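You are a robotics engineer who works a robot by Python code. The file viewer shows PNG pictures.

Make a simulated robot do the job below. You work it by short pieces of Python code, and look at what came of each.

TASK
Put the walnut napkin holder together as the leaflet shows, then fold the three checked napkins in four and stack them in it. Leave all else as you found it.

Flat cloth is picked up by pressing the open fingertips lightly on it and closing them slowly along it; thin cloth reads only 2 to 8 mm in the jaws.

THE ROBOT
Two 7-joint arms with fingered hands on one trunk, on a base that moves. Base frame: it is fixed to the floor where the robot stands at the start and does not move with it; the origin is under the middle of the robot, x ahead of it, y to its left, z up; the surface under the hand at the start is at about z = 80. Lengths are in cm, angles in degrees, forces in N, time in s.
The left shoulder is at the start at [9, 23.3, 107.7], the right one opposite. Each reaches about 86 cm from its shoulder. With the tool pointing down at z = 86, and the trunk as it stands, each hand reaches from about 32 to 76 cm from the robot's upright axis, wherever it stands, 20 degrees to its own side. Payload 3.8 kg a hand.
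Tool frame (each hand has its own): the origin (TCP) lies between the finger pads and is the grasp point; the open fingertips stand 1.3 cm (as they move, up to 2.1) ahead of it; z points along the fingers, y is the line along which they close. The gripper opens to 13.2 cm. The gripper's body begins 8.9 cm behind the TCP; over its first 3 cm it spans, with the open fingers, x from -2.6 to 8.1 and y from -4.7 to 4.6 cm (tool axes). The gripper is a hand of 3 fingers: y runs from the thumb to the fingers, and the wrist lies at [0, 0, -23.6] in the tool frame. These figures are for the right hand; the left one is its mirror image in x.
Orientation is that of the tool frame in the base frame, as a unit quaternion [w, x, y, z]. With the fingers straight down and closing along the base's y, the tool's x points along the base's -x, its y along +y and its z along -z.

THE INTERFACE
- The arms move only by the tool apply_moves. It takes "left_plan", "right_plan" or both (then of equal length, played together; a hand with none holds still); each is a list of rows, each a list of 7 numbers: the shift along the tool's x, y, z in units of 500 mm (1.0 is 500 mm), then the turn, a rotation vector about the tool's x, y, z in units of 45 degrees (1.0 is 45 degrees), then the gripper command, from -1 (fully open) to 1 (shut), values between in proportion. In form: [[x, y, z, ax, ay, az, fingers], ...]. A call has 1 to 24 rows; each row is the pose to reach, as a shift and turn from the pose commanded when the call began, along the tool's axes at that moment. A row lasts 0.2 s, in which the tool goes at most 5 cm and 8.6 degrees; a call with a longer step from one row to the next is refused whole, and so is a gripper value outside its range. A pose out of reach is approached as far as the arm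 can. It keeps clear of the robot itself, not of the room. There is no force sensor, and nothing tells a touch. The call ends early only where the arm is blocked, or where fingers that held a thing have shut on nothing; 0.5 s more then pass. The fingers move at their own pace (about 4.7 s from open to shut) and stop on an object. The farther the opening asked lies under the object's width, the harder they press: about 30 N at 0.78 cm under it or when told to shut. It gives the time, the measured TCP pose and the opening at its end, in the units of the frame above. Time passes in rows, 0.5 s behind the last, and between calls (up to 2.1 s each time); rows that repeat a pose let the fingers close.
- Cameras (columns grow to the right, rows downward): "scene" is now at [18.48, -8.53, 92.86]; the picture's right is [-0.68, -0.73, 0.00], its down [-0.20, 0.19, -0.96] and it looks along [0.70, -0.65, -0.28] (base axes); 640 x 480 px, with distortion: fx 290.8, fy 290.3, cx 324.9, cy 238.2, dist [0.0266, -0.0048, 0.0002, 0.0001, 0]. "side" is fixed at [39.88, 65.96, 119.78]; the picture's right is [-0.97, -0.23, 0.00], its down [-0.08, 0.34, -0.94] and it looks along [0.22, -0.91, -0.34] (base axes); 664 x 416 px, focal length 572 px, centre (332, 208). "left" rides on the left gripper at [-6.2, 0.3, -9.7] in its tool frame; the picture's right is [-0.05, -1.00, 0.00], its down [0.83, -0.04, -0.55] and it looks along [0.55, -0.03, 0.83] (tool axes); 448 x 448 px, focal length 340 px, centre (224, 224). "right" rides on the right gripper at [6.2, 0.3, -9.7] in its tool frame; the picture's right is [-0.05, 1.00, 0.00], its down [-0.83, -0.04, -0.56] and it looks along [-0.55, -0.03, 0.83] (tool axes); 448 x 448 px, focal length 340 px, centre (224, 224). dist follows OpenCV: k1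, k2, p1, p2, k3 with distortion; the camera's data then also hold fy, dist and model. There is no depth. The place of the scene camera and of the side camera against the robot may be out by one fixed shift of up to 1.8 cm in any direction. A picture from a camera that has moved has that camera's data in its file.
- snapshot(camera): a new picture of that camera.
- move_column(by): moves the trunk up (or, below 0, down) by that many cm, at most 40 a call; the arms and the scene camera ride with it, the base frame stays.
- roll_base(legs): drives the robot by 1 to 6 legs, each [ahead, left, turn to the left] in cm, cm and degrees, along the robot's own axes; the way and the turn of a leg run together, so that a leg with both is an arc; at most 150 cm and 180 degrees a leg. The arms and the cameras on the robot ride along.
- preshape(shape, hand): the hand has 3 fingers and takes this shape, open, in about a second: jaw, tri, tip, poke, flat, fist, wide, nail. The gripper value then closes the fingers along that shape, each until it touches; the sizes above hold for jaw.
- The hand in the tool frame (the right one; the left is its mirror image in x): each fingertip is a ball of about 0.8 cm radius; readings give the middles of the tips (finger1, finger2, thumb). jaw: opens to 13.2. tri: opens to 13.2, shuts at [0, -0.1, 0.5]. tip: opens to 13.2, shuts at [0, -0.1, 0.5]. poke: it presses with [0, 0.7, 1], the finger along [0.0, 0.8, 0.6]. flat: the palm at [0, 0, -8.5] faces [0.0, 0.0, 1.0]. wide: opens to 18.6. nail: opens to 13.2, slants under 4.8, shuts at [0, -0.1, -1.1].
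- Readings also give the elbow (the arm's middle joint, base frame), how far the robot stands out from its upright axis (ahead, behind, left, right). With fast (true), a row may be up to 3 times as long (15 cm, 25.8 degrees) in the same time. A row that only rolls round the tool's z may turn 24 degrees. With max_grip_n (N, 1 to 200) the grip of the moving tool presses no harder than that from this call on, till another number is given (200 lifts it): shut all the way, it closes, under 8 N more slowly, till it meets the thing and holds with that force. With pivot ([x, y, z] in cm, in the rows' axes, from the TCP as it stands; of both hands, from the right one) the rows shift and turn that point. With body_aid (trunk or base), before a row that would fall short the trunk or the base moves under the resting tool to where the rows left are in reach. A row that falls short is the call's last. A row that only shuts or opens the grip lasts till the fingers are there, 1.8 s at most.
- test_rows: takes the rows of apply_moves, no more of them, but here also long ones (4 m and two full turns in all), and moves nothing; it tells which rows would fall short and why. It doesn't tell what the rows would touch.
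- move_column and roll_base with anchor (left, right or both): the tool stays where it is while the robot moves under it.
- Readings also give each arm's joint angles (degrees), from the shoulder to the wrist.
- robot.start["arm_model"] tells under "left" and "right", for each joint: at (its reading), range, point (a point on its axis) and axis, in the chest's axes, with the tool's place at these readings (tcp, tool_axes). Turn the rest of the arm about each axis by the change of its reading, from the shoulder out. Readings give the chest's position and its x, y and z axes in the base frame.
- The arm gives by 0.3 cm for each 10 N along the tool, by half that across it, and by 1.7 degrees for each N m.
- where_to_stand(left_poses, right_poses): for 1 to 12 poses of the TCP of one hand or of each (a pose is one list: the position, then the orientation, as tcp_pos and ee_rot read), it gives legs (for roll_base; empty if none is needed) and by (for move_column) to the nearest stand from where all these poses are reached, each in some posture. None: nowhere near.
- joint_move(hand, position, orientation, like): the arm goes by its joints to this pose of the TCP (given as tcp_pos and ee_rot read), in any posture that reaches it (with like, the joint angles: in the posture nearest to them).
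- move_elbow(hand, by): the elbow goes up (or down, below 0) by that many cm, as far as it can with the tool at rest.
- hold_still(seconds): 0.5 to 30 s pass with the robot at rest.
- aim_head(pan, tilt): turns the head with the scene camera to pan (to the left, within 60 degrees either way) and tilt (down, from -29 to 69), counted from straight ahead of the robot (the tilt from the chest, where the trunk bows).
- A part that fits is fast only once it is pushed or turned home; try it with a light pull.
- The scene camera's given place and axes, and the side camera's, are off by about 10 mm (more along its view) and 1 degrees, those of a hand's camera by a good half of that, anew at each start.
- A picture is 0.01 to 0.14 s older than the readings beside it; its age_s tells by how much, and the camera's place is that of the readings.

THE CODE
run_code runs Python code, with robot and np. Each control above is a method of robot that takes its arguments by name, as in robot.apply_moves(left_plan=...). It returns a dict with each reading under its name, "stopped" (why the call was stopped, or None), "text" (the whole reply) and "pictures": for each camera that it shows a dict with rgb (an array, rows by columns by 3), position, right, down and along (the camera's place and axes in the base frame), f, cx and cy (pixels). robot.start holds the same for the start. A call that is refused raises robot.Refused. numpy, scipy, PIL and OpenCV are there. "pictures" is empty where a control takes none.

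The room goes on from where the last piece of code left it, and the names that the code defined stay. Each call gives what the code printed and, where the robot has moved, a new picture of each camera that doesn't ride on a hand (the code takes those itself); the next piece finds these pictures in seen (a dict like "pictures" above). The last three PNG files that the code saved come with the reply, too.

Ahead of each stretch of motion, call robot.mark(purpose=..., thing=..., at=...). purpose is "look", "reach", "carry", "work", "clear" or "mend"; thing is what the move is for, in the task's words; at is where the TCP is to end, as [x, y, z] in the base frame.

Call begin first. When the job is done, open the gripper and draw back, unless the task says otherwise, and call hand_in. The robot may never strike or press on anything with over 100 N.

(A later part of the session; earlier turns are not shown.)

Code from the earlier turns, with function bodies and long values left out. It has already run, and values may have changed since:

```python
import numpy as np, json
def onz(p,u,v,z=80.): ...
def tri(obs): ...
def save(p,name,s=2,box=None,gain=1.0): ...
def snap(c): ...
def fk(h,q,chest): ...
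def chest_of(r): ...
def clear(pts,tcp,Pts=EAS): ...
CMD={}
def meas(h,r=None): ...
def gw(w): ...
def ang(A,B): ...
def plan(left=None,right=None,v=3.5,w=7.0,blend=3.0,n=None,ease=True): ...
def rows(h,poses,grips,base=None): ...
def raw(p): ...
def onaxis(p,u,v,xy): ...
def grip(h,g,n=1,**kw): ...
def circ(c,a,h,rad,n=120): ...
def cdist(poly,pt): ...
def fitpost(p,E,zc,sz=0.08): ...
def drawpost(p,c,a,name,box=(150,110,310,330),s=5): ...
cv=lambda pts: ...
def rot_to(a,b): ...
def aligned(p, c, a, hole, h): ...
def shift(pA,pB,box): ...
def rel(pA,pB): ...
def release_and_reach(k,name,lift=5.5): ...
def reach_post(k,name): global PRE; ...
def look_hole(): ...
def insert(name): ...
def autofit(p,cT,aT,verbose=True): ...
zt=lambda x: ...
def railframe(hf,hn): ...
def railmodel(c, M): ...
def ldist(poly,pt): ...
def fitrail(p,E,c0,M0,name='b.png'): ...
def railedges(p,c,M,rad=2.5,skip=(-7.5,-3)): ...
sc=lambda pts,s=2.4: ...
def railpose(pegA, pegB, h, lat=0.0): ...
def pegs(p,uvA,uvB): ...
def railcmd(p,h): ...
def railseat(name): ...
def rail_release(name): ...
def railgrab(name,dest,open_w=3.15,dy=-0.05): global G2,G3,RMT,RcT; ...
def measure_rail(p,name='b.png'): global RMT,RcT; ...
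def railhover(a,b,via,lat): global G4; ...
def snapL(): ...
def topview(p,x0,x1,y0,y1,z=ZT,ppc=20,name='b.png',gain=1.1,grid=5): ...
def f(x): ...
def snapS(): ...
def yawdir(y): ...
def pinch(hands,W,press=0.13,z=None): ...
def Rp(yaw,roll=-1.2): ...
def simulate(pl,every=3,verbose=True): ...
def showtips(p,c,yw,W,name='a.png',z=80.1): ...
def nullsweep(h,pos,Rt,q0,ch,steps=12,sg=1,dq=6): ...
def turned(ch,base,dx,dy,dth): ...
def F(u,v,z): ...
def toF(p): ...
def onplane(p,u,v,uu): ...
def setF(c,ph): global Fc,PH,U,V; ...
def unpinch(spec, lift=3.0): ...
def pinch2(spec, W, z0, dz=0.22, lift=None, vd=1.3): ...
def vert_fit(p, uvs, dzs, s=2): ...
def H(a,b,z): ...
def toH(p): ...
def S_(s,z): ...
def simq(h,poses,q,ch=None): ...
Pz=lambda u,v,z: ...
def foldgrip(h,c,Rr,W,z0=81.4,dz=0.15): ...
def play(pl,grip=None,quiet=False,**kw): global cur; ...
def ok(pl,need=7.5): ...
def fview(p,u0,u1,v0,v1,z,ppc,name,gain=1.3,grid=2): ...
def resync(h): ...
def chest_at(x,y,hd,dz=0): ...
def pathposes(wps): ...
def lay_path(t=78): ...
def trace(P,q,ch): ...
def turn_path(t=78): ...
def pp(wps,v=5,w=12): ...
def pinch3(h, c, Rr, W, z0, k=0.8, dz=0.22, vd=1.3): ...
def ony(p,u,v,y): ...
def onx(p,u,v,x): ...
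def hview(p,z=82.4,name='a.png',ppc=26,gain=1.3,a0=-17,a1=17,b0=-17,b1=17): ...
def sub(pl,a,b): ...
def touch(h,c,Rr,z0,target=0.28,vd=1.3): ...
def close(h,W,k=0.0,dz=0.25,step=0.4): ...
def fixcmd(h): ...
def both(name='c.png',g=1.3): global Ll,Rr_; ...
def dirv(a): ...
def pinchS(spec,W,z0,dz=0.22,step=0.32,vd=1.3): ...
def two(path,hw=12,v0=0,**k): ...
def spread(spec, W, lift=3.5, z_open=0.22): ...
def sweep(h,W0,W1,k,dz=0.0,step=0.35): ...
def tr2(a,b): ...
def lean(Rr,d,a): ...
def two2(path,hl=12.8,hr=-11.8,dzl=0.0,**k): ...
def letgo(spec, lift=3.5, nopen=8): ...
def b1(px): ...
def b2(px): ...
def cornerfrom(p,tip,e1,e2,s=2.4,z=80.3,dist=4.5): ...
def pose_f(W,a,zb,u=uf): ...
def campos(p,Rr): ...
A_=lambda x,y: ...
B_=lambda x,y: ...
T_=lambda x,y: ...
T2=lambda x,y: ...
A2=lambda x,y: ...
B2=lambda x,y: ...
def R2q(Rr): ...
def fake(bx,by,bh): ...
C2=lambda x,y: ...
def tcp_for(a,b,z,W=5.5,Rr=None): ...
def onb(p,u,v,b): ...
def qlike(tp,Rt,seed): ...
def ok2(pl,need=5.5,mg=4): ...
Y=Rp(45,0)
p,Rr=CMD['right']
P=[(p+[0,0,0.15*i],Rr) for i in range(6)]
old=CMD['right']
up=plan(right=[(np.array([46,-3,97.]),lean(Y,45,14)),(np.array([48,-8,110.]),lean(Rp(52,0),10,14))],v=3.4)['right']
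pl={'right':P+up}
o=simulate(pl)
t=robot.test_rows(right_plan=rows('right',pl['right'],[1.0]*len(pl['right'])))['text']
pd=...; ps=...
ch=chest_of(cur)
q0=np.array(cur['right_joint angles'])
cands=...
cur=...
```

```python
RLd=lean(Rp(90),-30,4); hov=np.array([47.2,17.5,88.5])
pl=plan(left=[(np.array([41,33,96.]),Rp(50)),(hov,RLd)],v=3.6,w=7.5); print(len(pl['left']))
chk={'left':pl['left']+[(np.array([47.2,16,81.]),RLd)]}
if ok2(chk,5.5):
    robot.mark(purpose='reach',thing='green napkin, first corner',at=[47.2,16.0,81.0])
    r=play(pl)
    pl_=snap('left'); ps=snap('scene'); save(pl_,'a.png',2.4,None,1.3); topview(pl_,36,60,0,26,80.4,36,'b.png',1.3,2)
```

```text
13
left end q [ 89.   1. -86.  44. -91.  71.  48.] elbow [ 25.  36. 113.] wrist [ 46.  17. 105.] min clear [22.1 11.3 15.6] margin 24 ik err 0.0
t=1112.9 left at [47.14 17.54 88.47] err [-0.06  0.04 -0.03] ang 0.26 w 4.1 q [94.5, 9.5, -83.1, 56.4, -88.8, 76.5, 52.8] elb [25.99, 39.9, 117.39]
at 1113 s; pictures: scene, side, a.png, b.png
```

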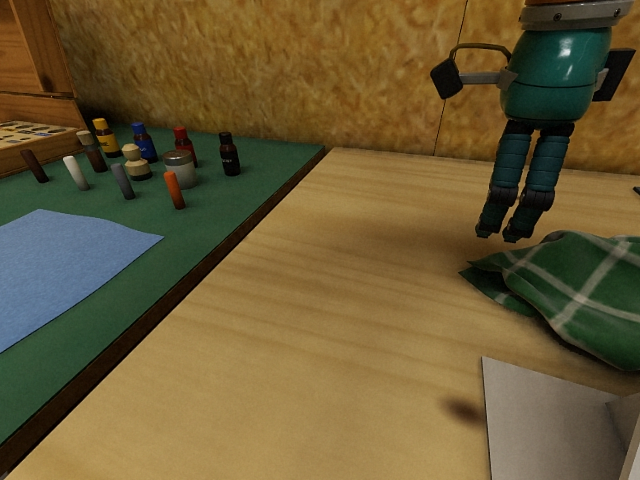

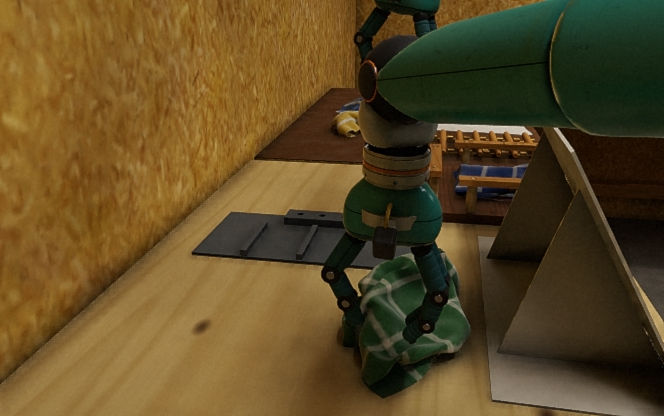

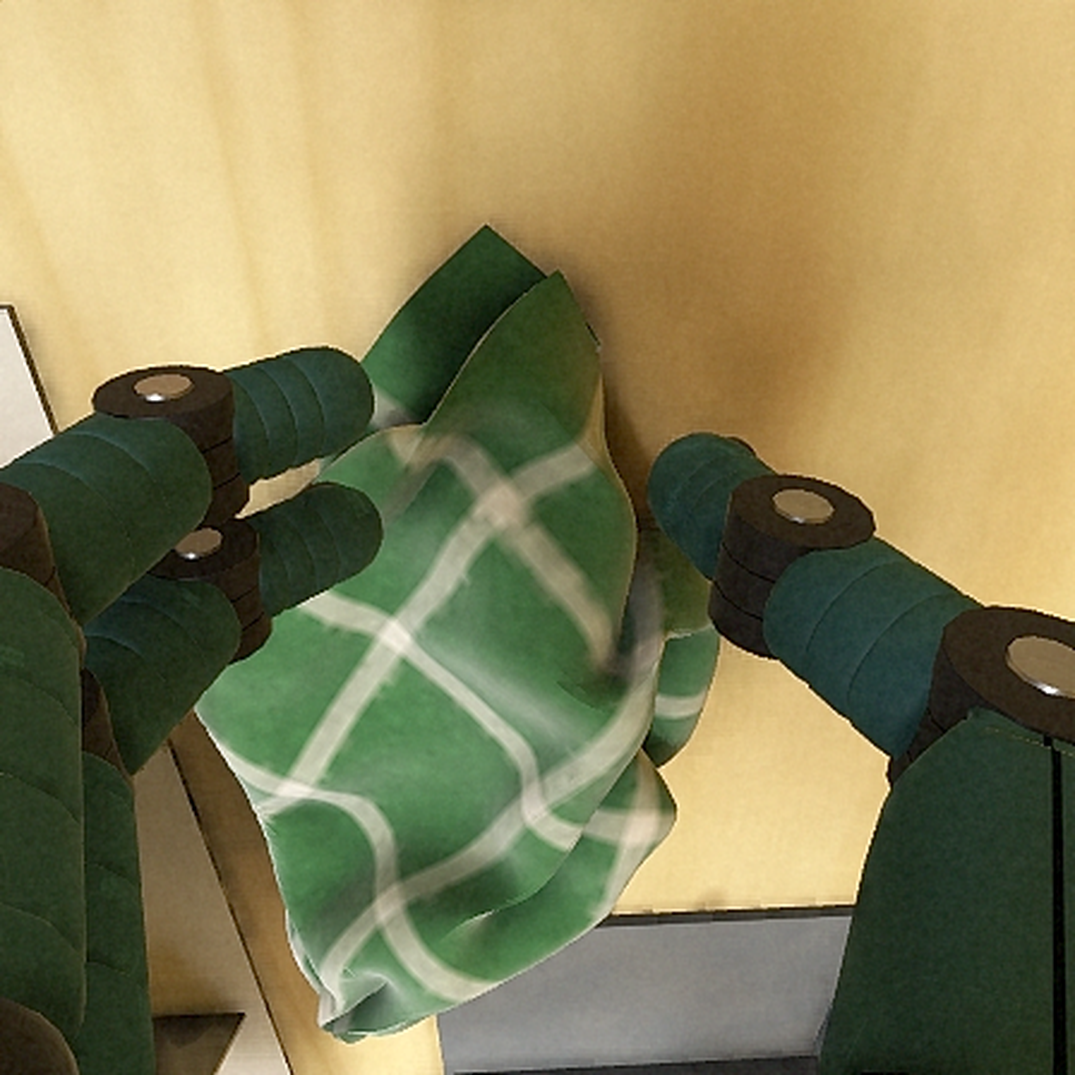

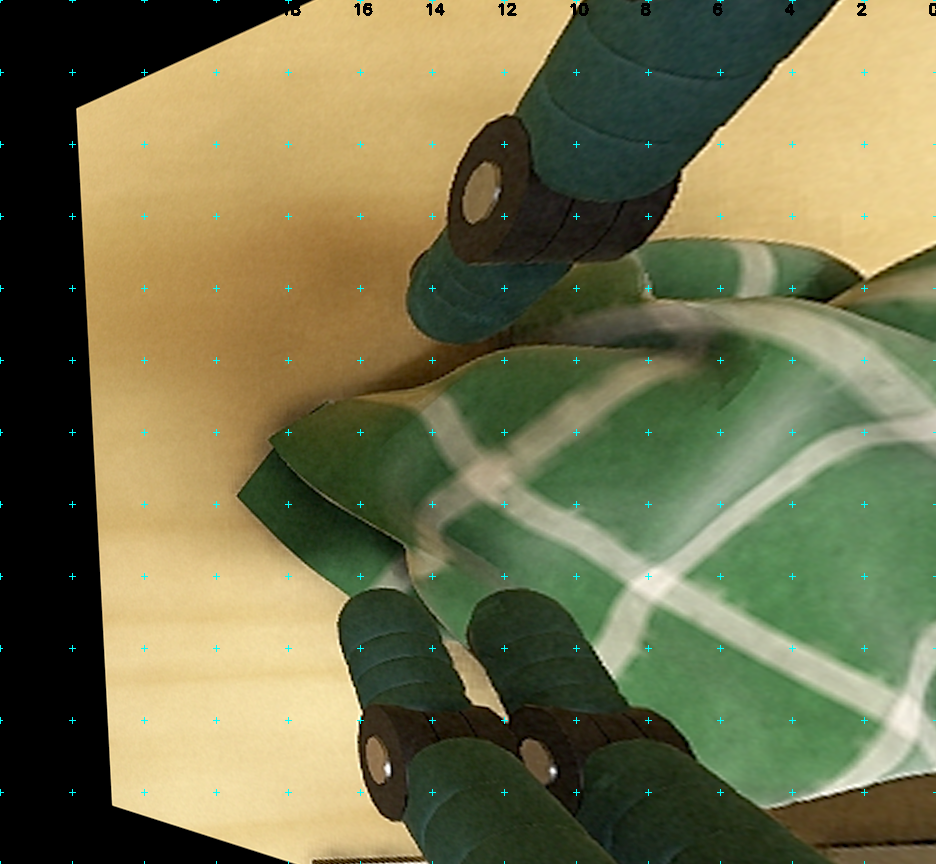

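```python
S5=lambda x,y:(430+x/5,190+y/5); L2=lambda x,y:(x/2.4,y/2.4)
Xl=onz(pl_,*L2(486,225),80.25); Xs=onz(ps,*S5(143,408),80.25); print('C2 tip',Xl.round(1),Xs.round(1))
psc=dict(ps); psc['position']=list(np.array(ps['position'])+Xl-Xs)
for nm,a,b in [('C1 tip',(559,270),(186,352)),('X1',(500,505),(463,358)),('near line end',(425,435),(375,405)),('far line end',(590,455),(378,305)),('X2',(395,640),(752,535))]:
    X,e=tri([(pl_,*L2(*a)),(psc,*S5(*b))]); print(nm,X.round(1),e)
save(pl_,'a.png',7,(135,80,285,240),1.6)
```

```text
C2 tip [46.3 19.4 80.2] [48.5 19.  80.2]
C1 tip [47.8 18.7 81. ] [0.05, 0.05]
X1 [46.7 13.9 83.2] [0.31, 0.31]
near line end [45.1 15.5 82.7] [0.2, 0.2]
far line end [48.6 15.2 82.9] [0.19, 0.19]
X2 [44.1  9.  82.2] [0.33, 0.33]
at 1113 s; pictures: a.png
```

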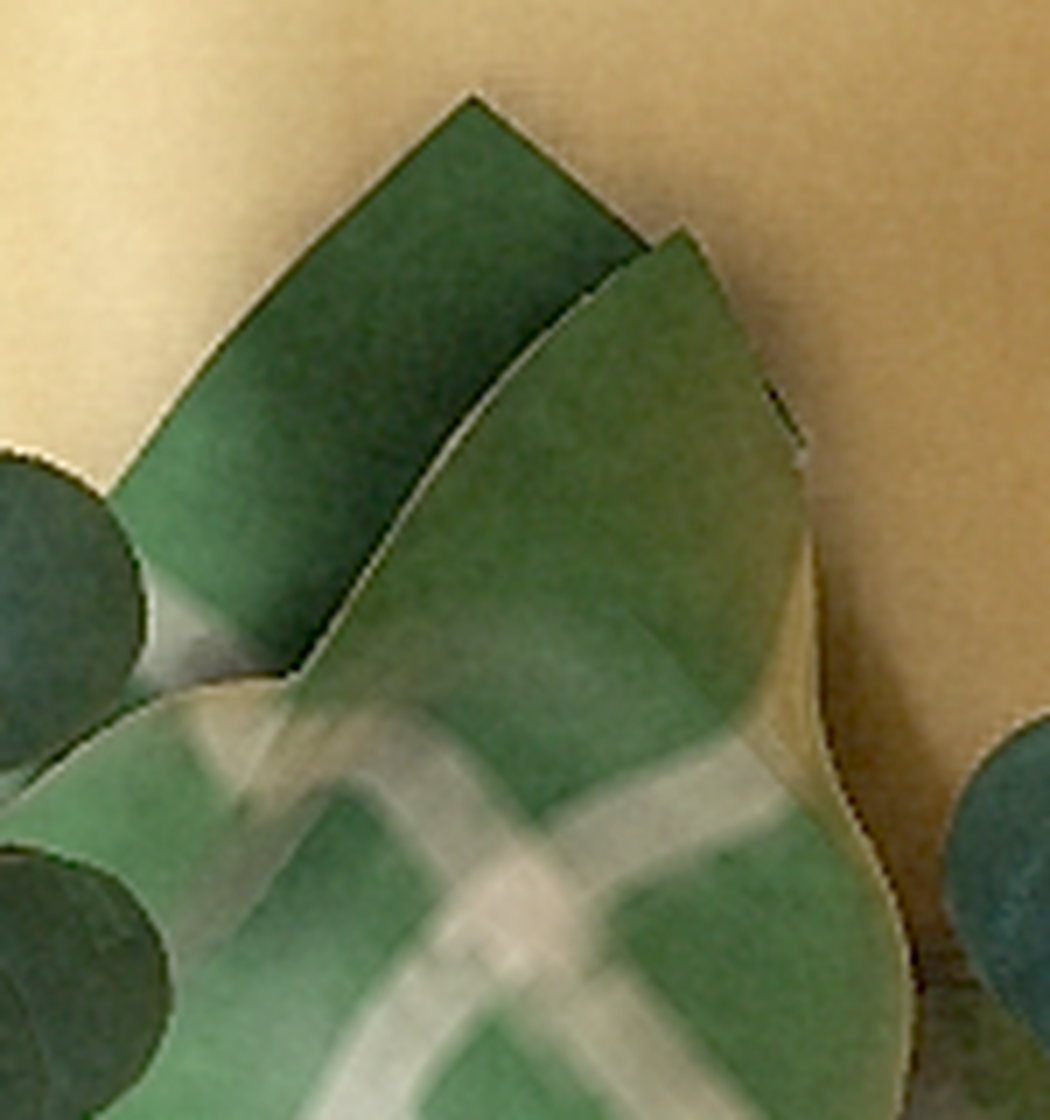

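```python
RLd=lean(Rp(80),-30,3); cL=np.array([47.0,15.9,82.2]); W0=4.4
pl=plan(left=[(np.r_[cL[:2],85.0],RLd),(cL,RLd)],v=1.5,blend=0.8); n=len(pl['left'])
ws=list(np.arange(W0-0.4,0.3,-0.4))+[0,0,0]
pl['left']+=[(cL-[0,0,0.15*min(1,i/6)],RLd) for i in range(len(ws))]
if ok2(pl,5.5):
    robot.mark(purpose='reach',thing='green napkin, first corner',at=[float(x) for x in cL])
    r=play(pl,{'left':[gw(W0)]*n+[gw(w) for w in ws]}); print(r['left_fingertips'])
    pl_=snap('left'); ps=snap('scene'); save(pl_,'a.png',2.4,None,1.4); save(ps,'b.png',5,(430,190,640,380),1.5)
```

```text
left end q [ 90.   1. -86.  44. -90.  73.  38.] elbow [ 25.  36. 113.] wrist [ 46.  16. 106.] min clear [22.  11.1 15.5] margin 24 ik err 0.01
t=1118.2 left at [46.97 15.98 82.06] err [-0.03  0.08  0.01] ang 0.17 w 0.75 q [89.8, 1.2, -85.7, 44.7, -90.4, 72.9, 38.6] elb [25.1, 36.1, 113.4]
[[-1.25, 0.59, 0.24], [1.13, 0.85, 0.39], [-0.02, -0.4, 0.02]]
at 1119 s; pictures: scene, side, a.png, b.png
```

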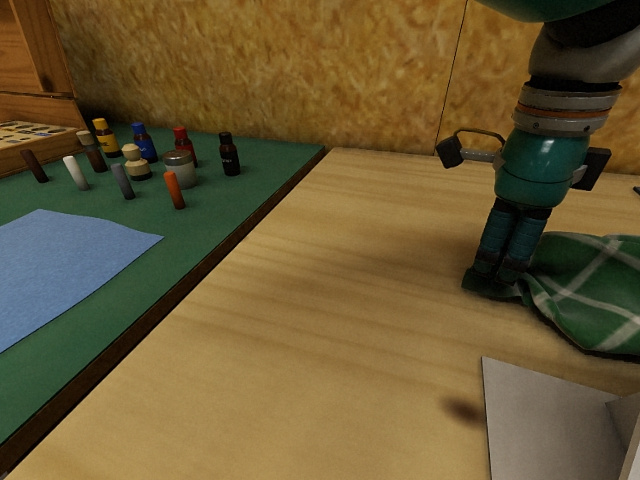

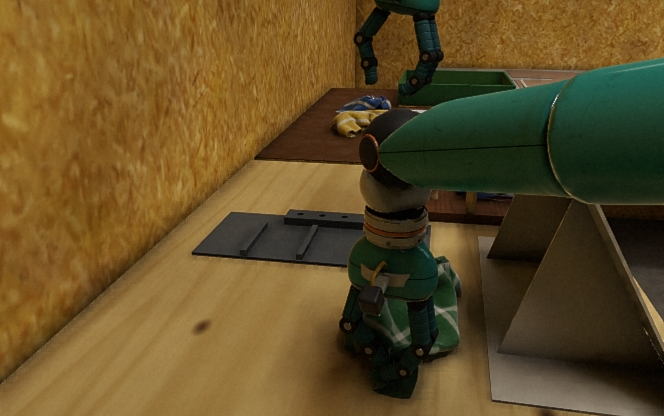

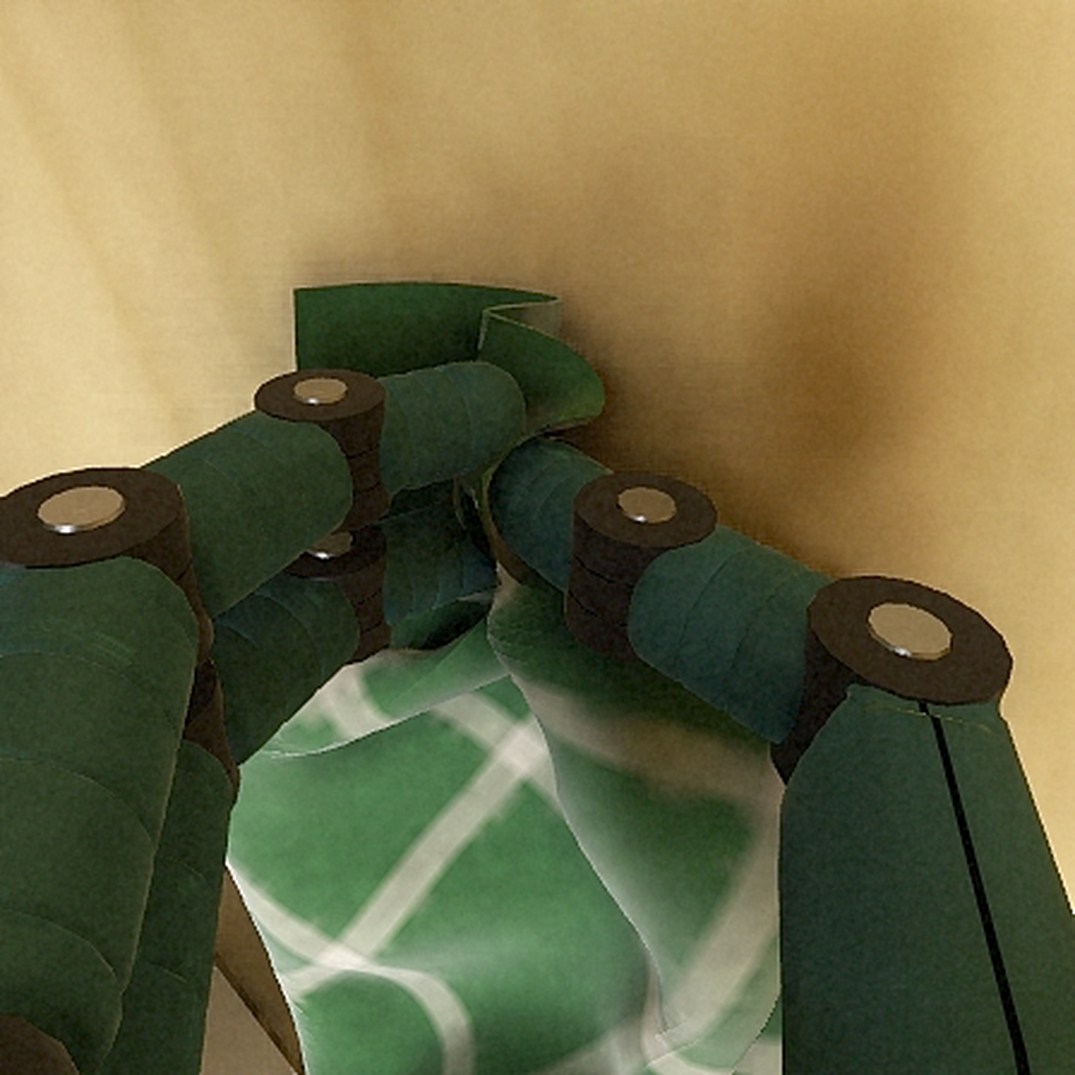

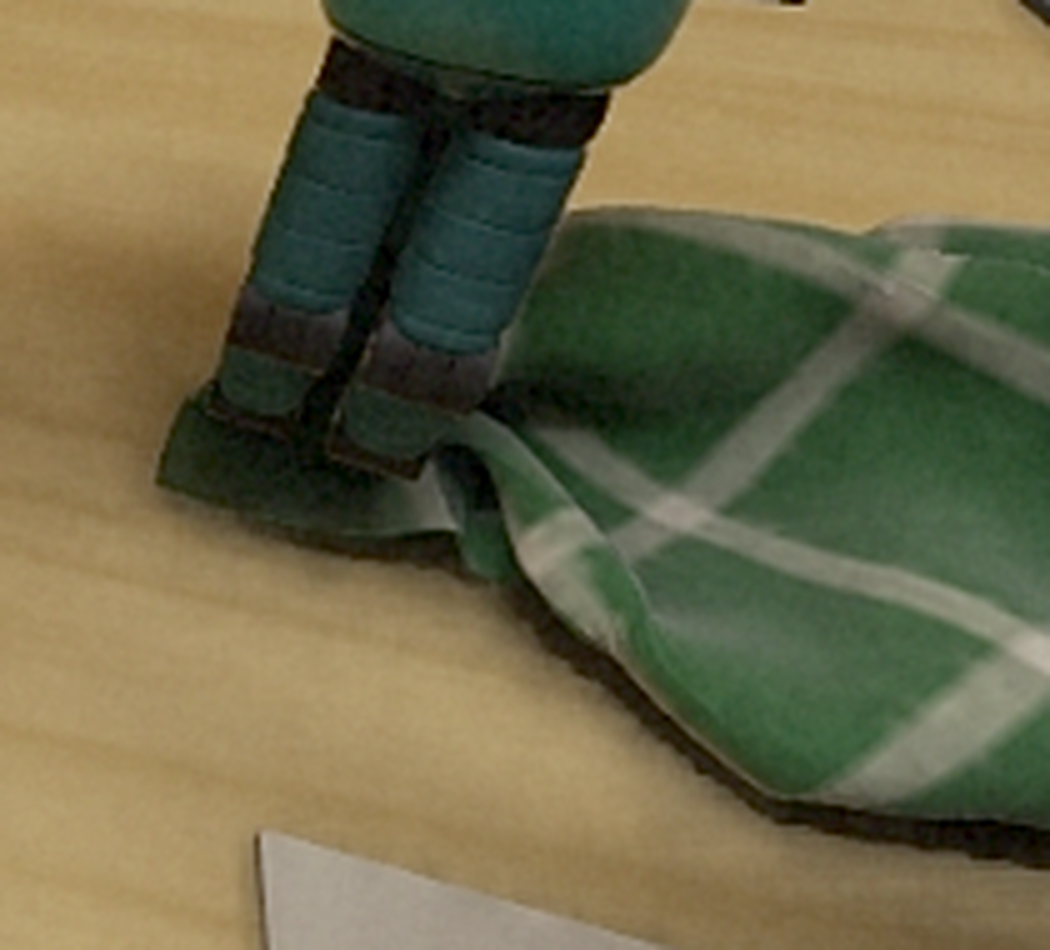

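```python
RL=Rp(75)
pl=plan(left=[(np.array([46.5,19,90.]),RLd),(np.array([44,30,97.]),RL),(np.array([42,41,97.]),RL)],v=3.0)
if ok2(pl,5.5):
    robot.mark(purpose='work',thing='green napkin: draw it out',at=[42.0,41.0,97.0])
    r=play(pl)
    ps=snap('scene'); pd=snap('side'); pr=snap('right'); save(ps,'a.png',2,None,1.4); save(pd,'b.png',2,None,1.4); save(pr,'c.png',2,None,1.4)
```

```text
left end q [ 93.  49. -80.  88. -83.  85.  30.] elbow [ 20.  60. 123.] wrist [ 42.  41. 121.] min clear [23.3 11.9 15.5] margin 26 ik err 0.0
t=1124.2 left at [41.92 41.05 96.93] err [-0.08  0.05 -0.07] ang 0.2 w 0.75 q [92.9, 49.2, -79.5, 88.5, -83.3, 85.3, 30.5] elb [19.5, 60.0, 123.2]
at 1125 s; pictures: scene, side, a.png, b.png, c.png
```

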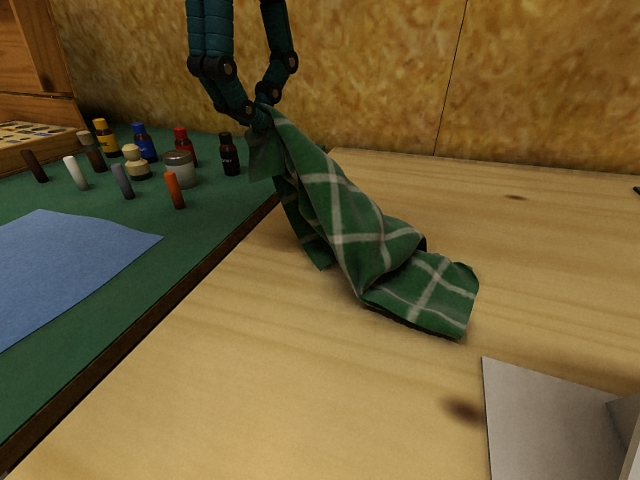

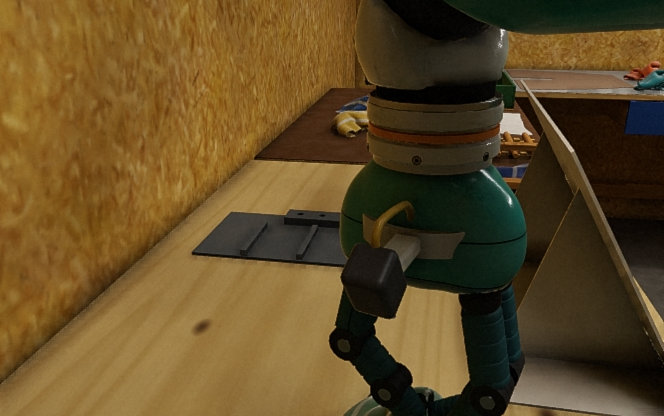

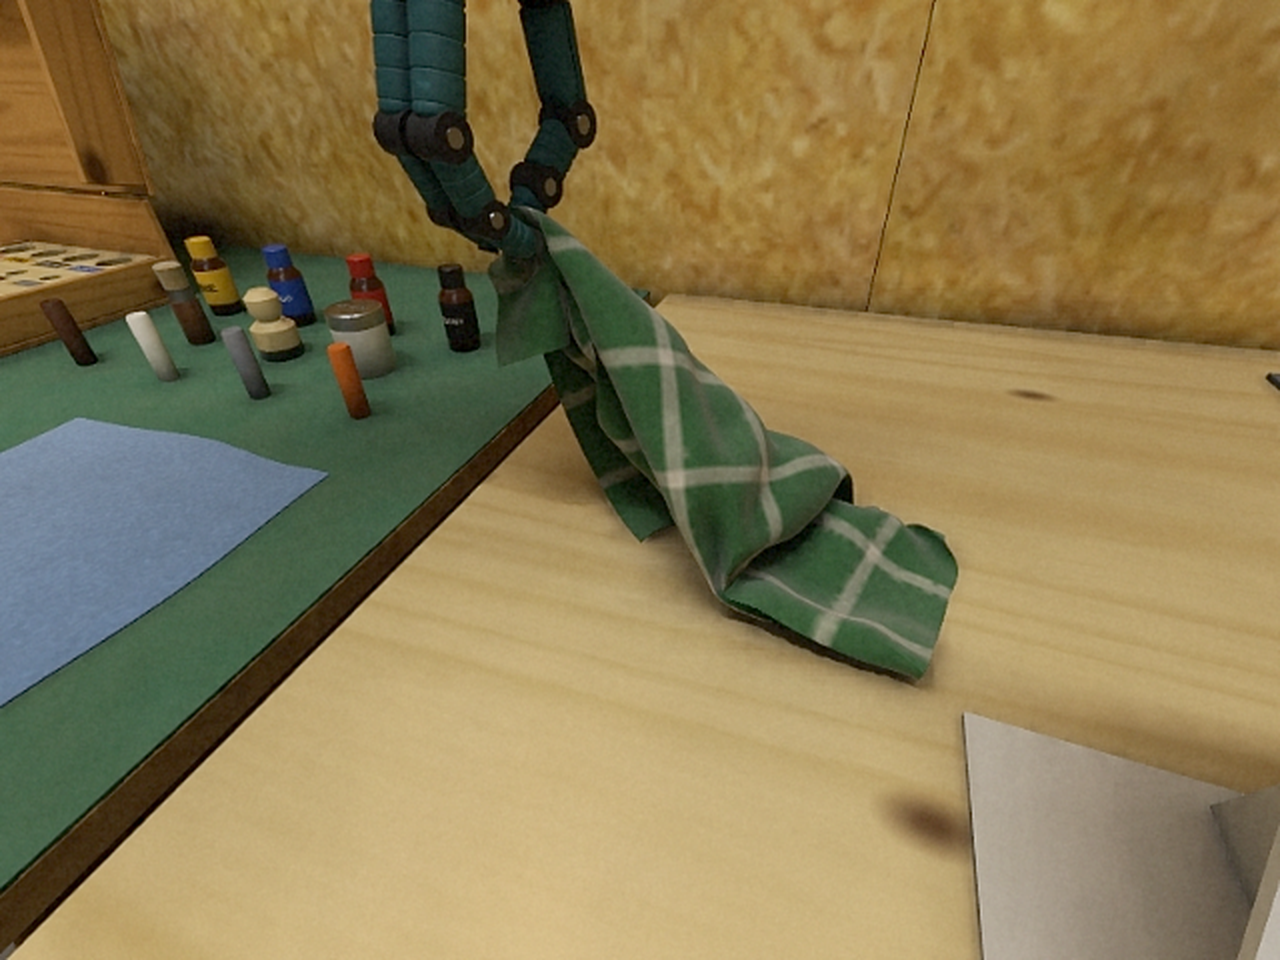

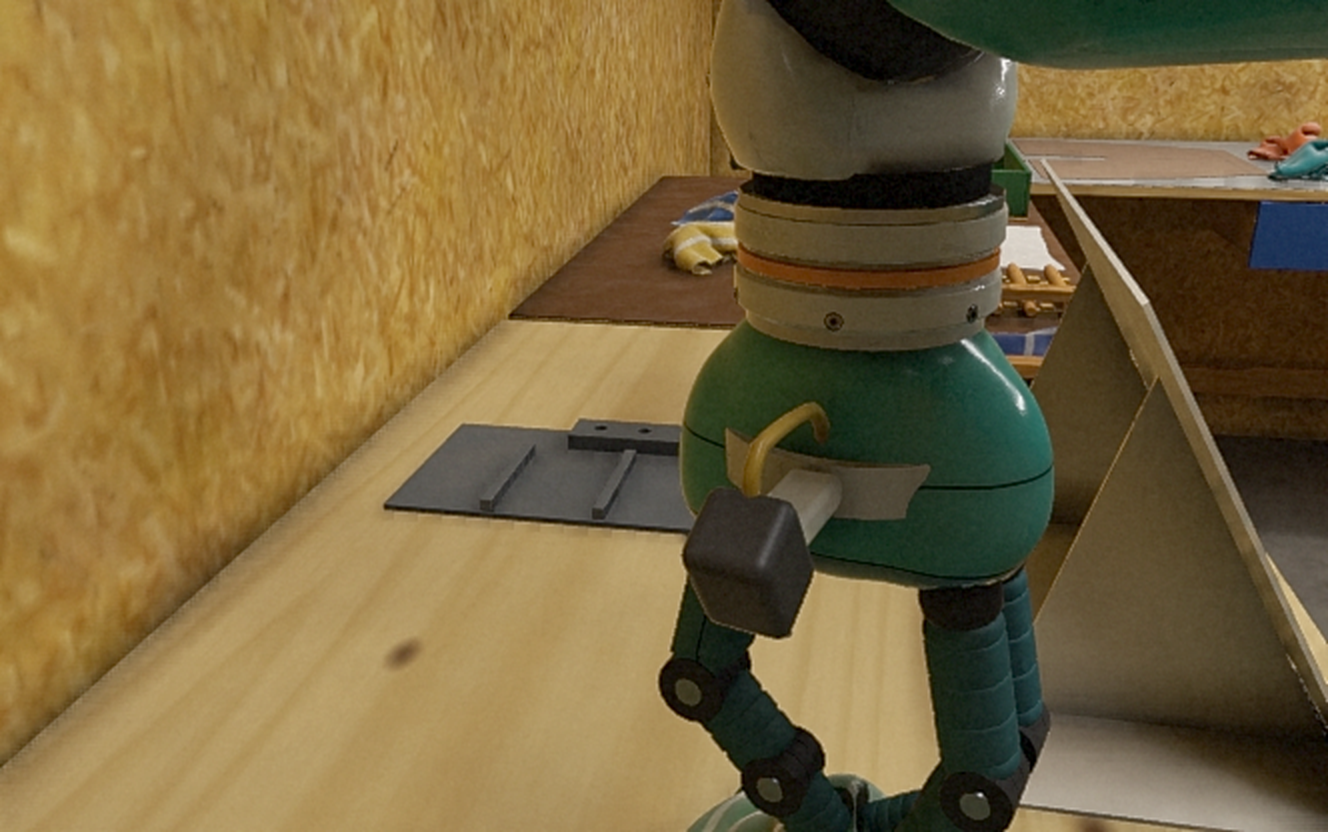

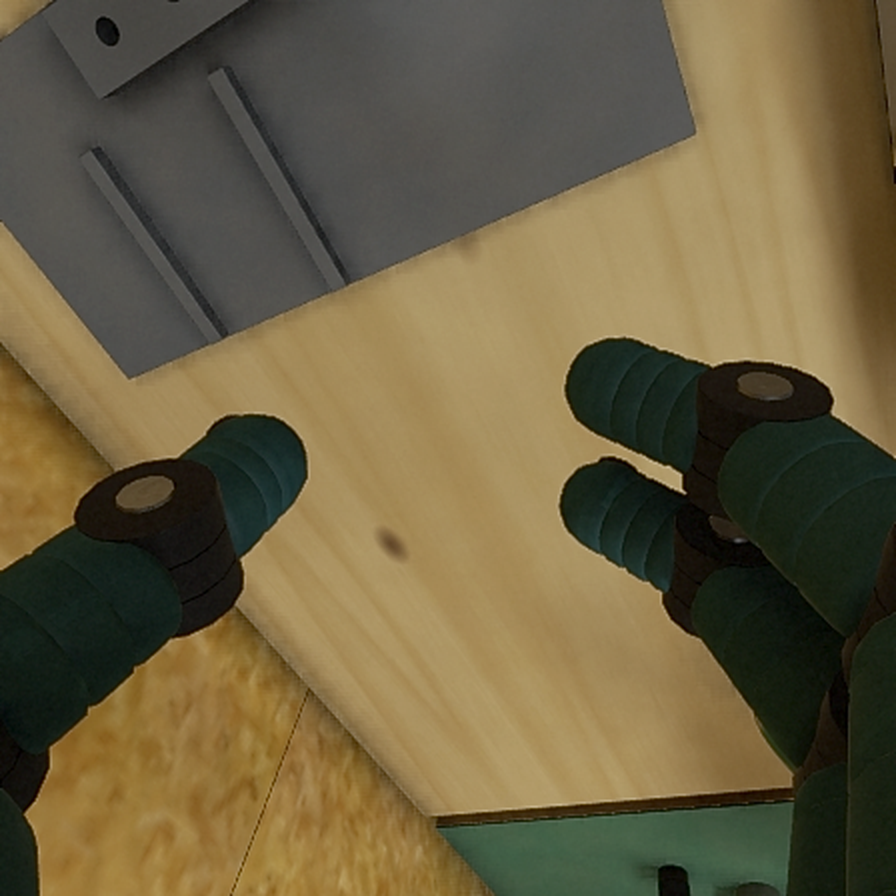

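```python
acc=np.mean([snap('scene')['rgb'].astype(float) for i in range(8)],0); pa=dict(ps); pa['rgb']=acc.astype(np.uint8)
save(pa,'a.png',7,(335,205,495,350),1.7); save(pa,'b.png',5.5,(230,90,400,290),2.2)
pl_=snap('left'); save(pl_,'c.png',2.2,None,1.4)
for px in [(321.5,270.5),(460,340),(478,285),(468,265)]: print(px,onz(ps,*px,80.3).round(1),toF(onz(ps,*px,80.3)))
```

```text
(321.5, 270.5) [42.2 34.3 80.3] [-6.1  8.2 80.3]
(460, 340) [38.3 18.5 80.3] [-15.9  -4.9  80.3]
(478, 285) [46.9 16.8 80.3] [-8.6 -9.8 80.3]
(468, 265) [50.2 17.9 80.3] [ -5.2 -10.   80.3]
at 1130 s; pictures: a.png, b.png, c.png
```

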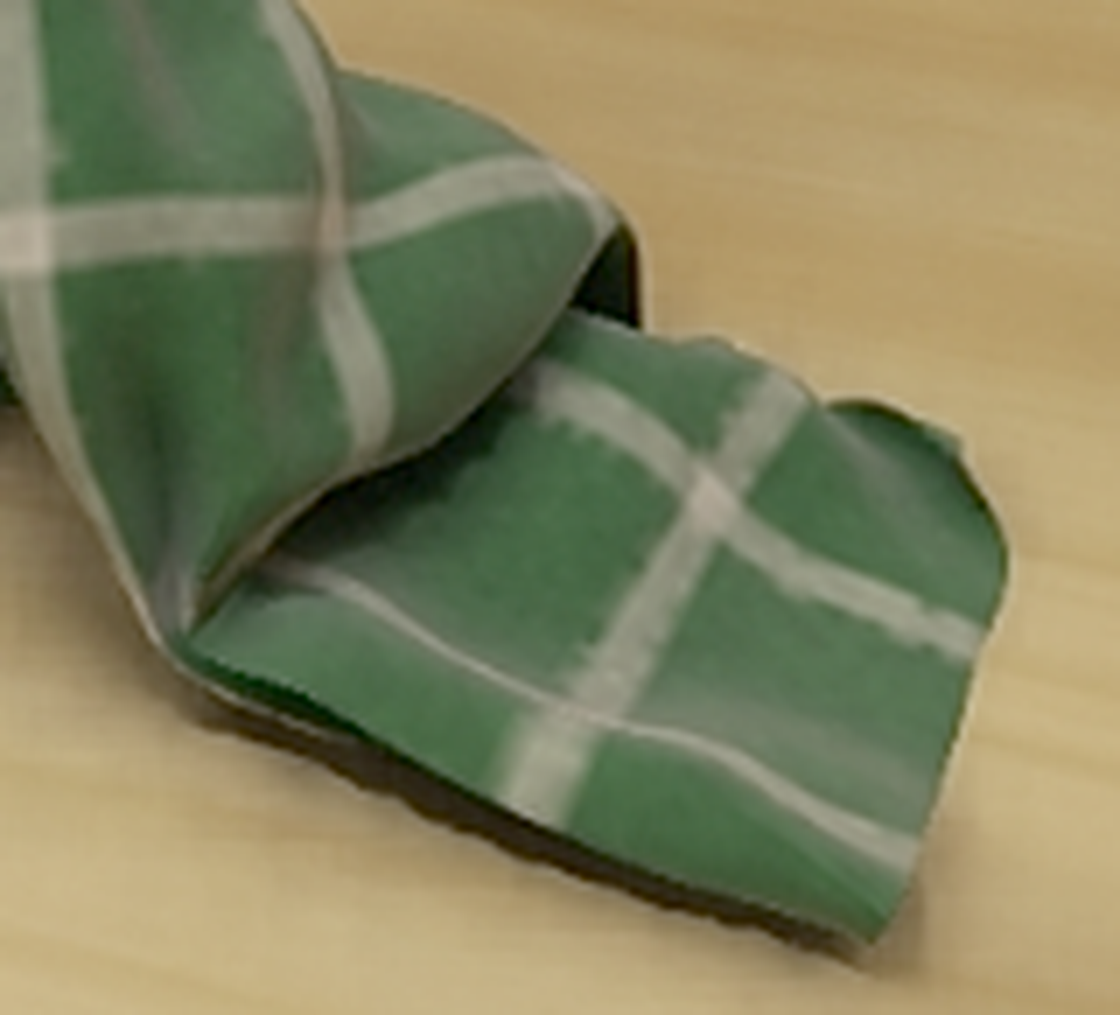

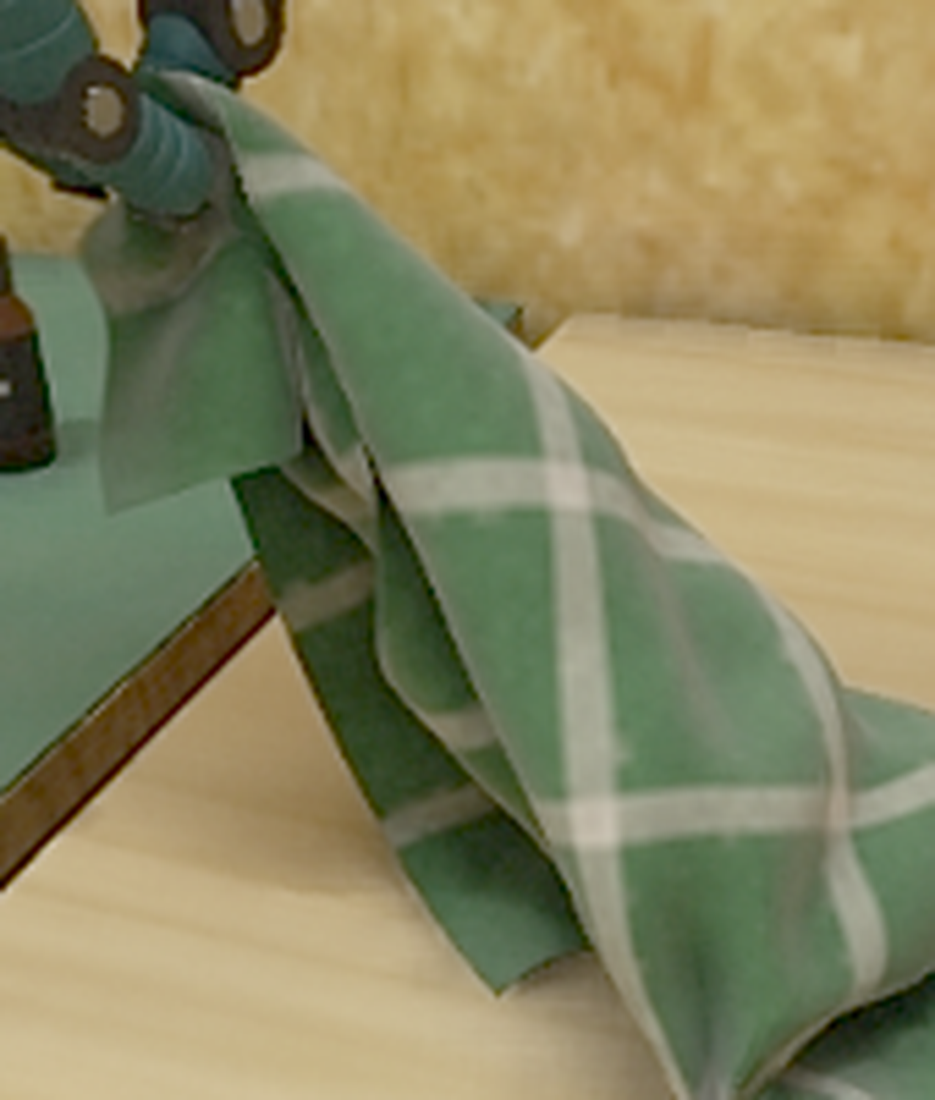

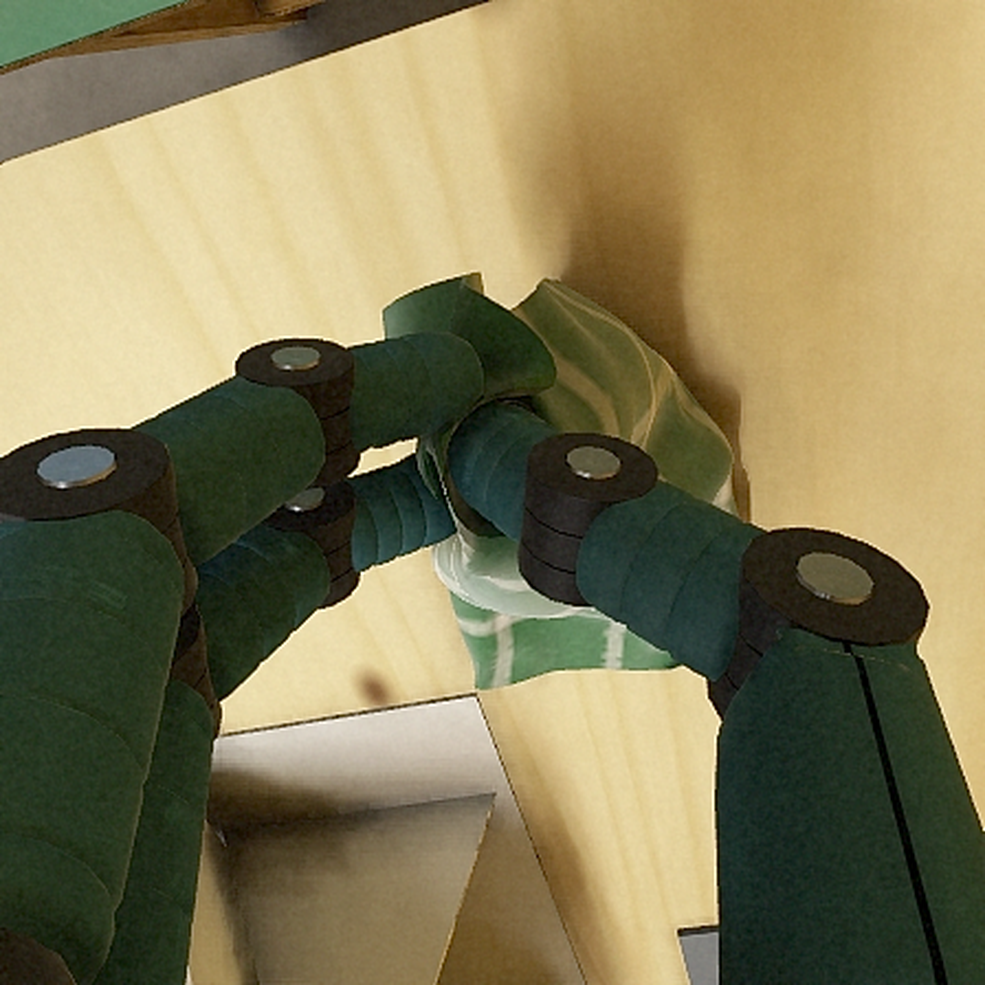

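```python
RLh=lean(Rp(-20),-25,16)
pl=plan(left=[(np.array([42,34,110.]),lean(Rp(50),-15,6)),(np.array([42.5,24,119.]),lean(Rp(15),-25,14)),(F(-13,-9,119.5),RLh)],v=3.4,w=7.5); print(len(pl['left']))
if ok2(pl,5.5):
    robot.mark(purpose='work',thing='green napkin: let it hang and turn it',at=[float(x) for x in pl['left'][-1][0]])
    r=play(pl)
    ps=snap('scene'); pd=snap('side'); save(ps,'a.png',2,None,1.6); save(pd,'b.png',2,None,1.4)
```

```text
16
left end q [118.  25. -65.  75. -81.  93. -44.] elbow [ 23.  44. 134.] wrist [ 36.  18. 142.] min clear [38.7 30.7 16.7] margin 21 ik err 0.01
t=1135.7 left at [ 42.48  15.92 119.49] err [-0.07  0.08 -0.01] ang 0.12 w 0.7 q [118.2, 25.3, -65.1, 76.0, -81.3, 93.1, -43.4] elb [23.21, 43.82, 133.92]
at 1136 s; pictures: scene, side, a.png, b.png
```

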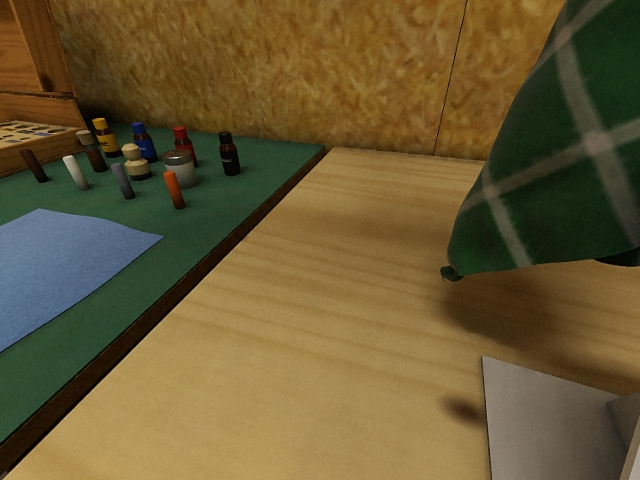

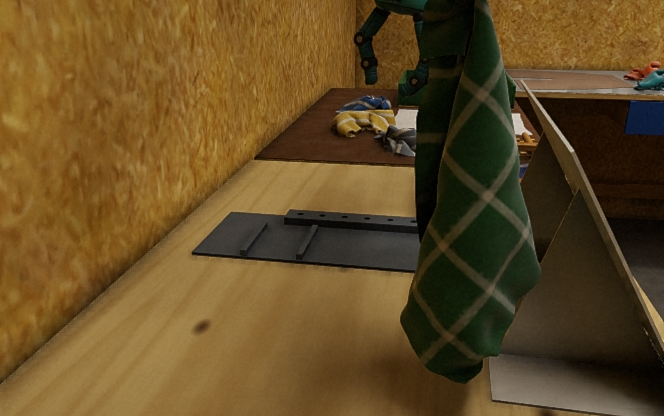

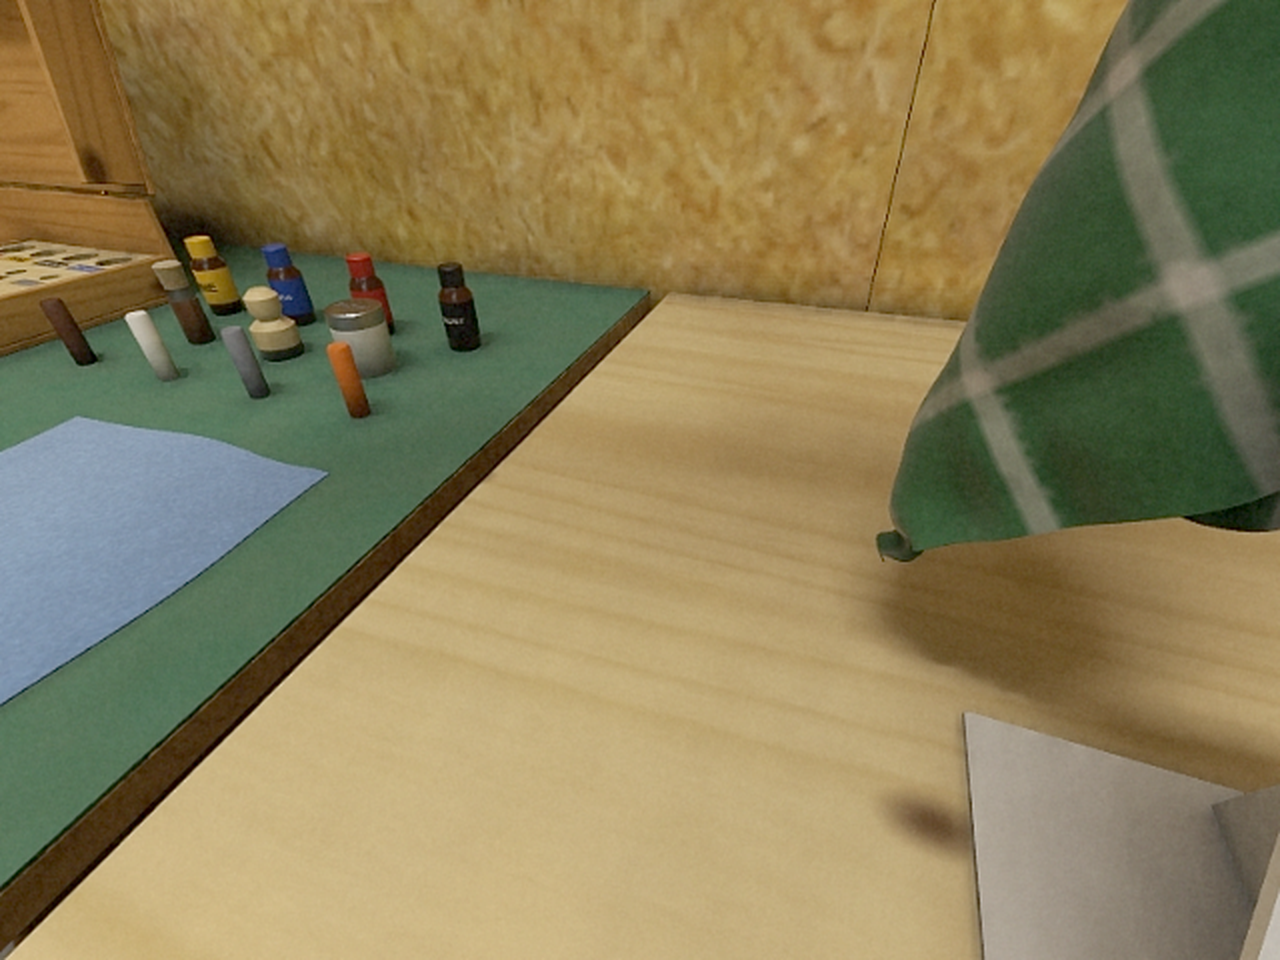

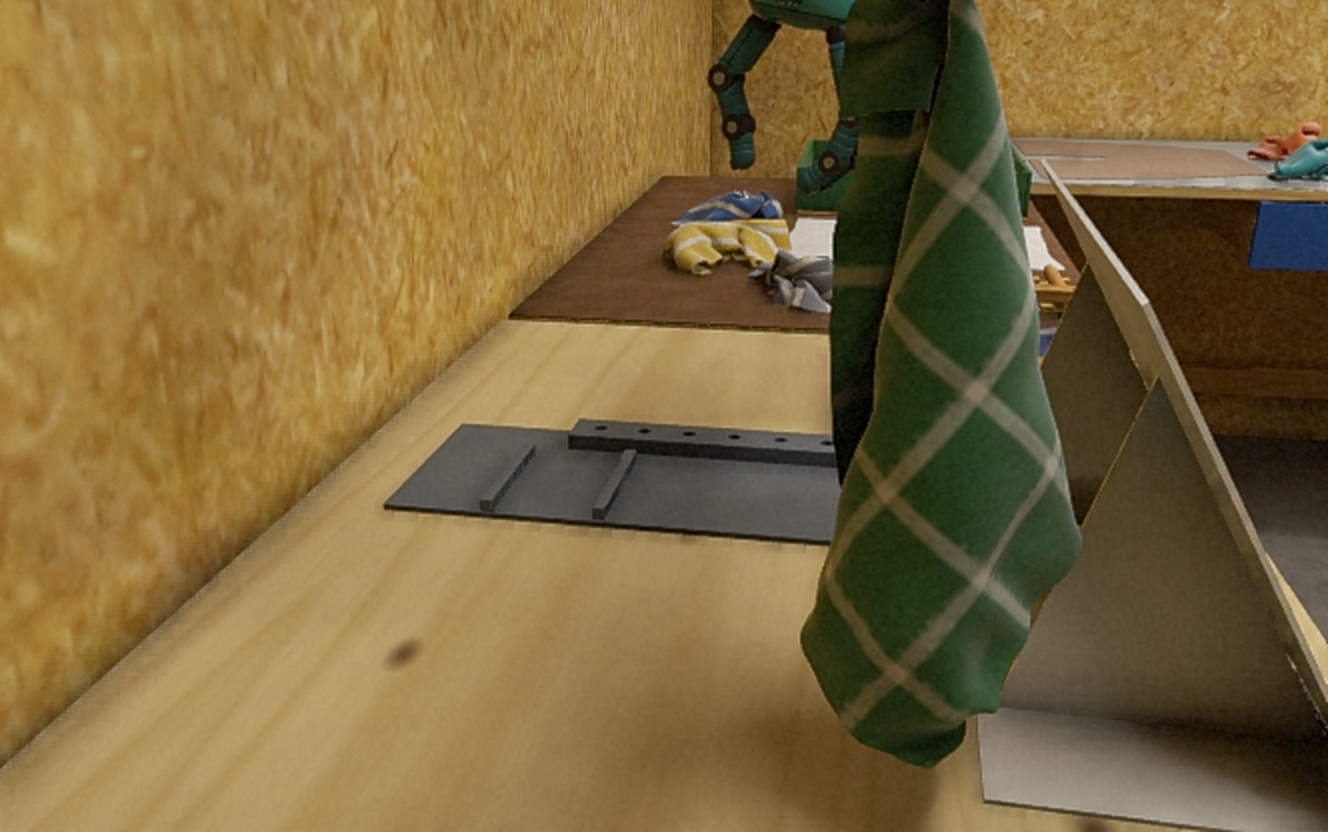

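```python
p=snap('scene'); save(p,'a.png',2)
p2=snap('side'); save(p2,'b.png',2)
```

```text
at 1140 s; pictures: a.png, b.png
```

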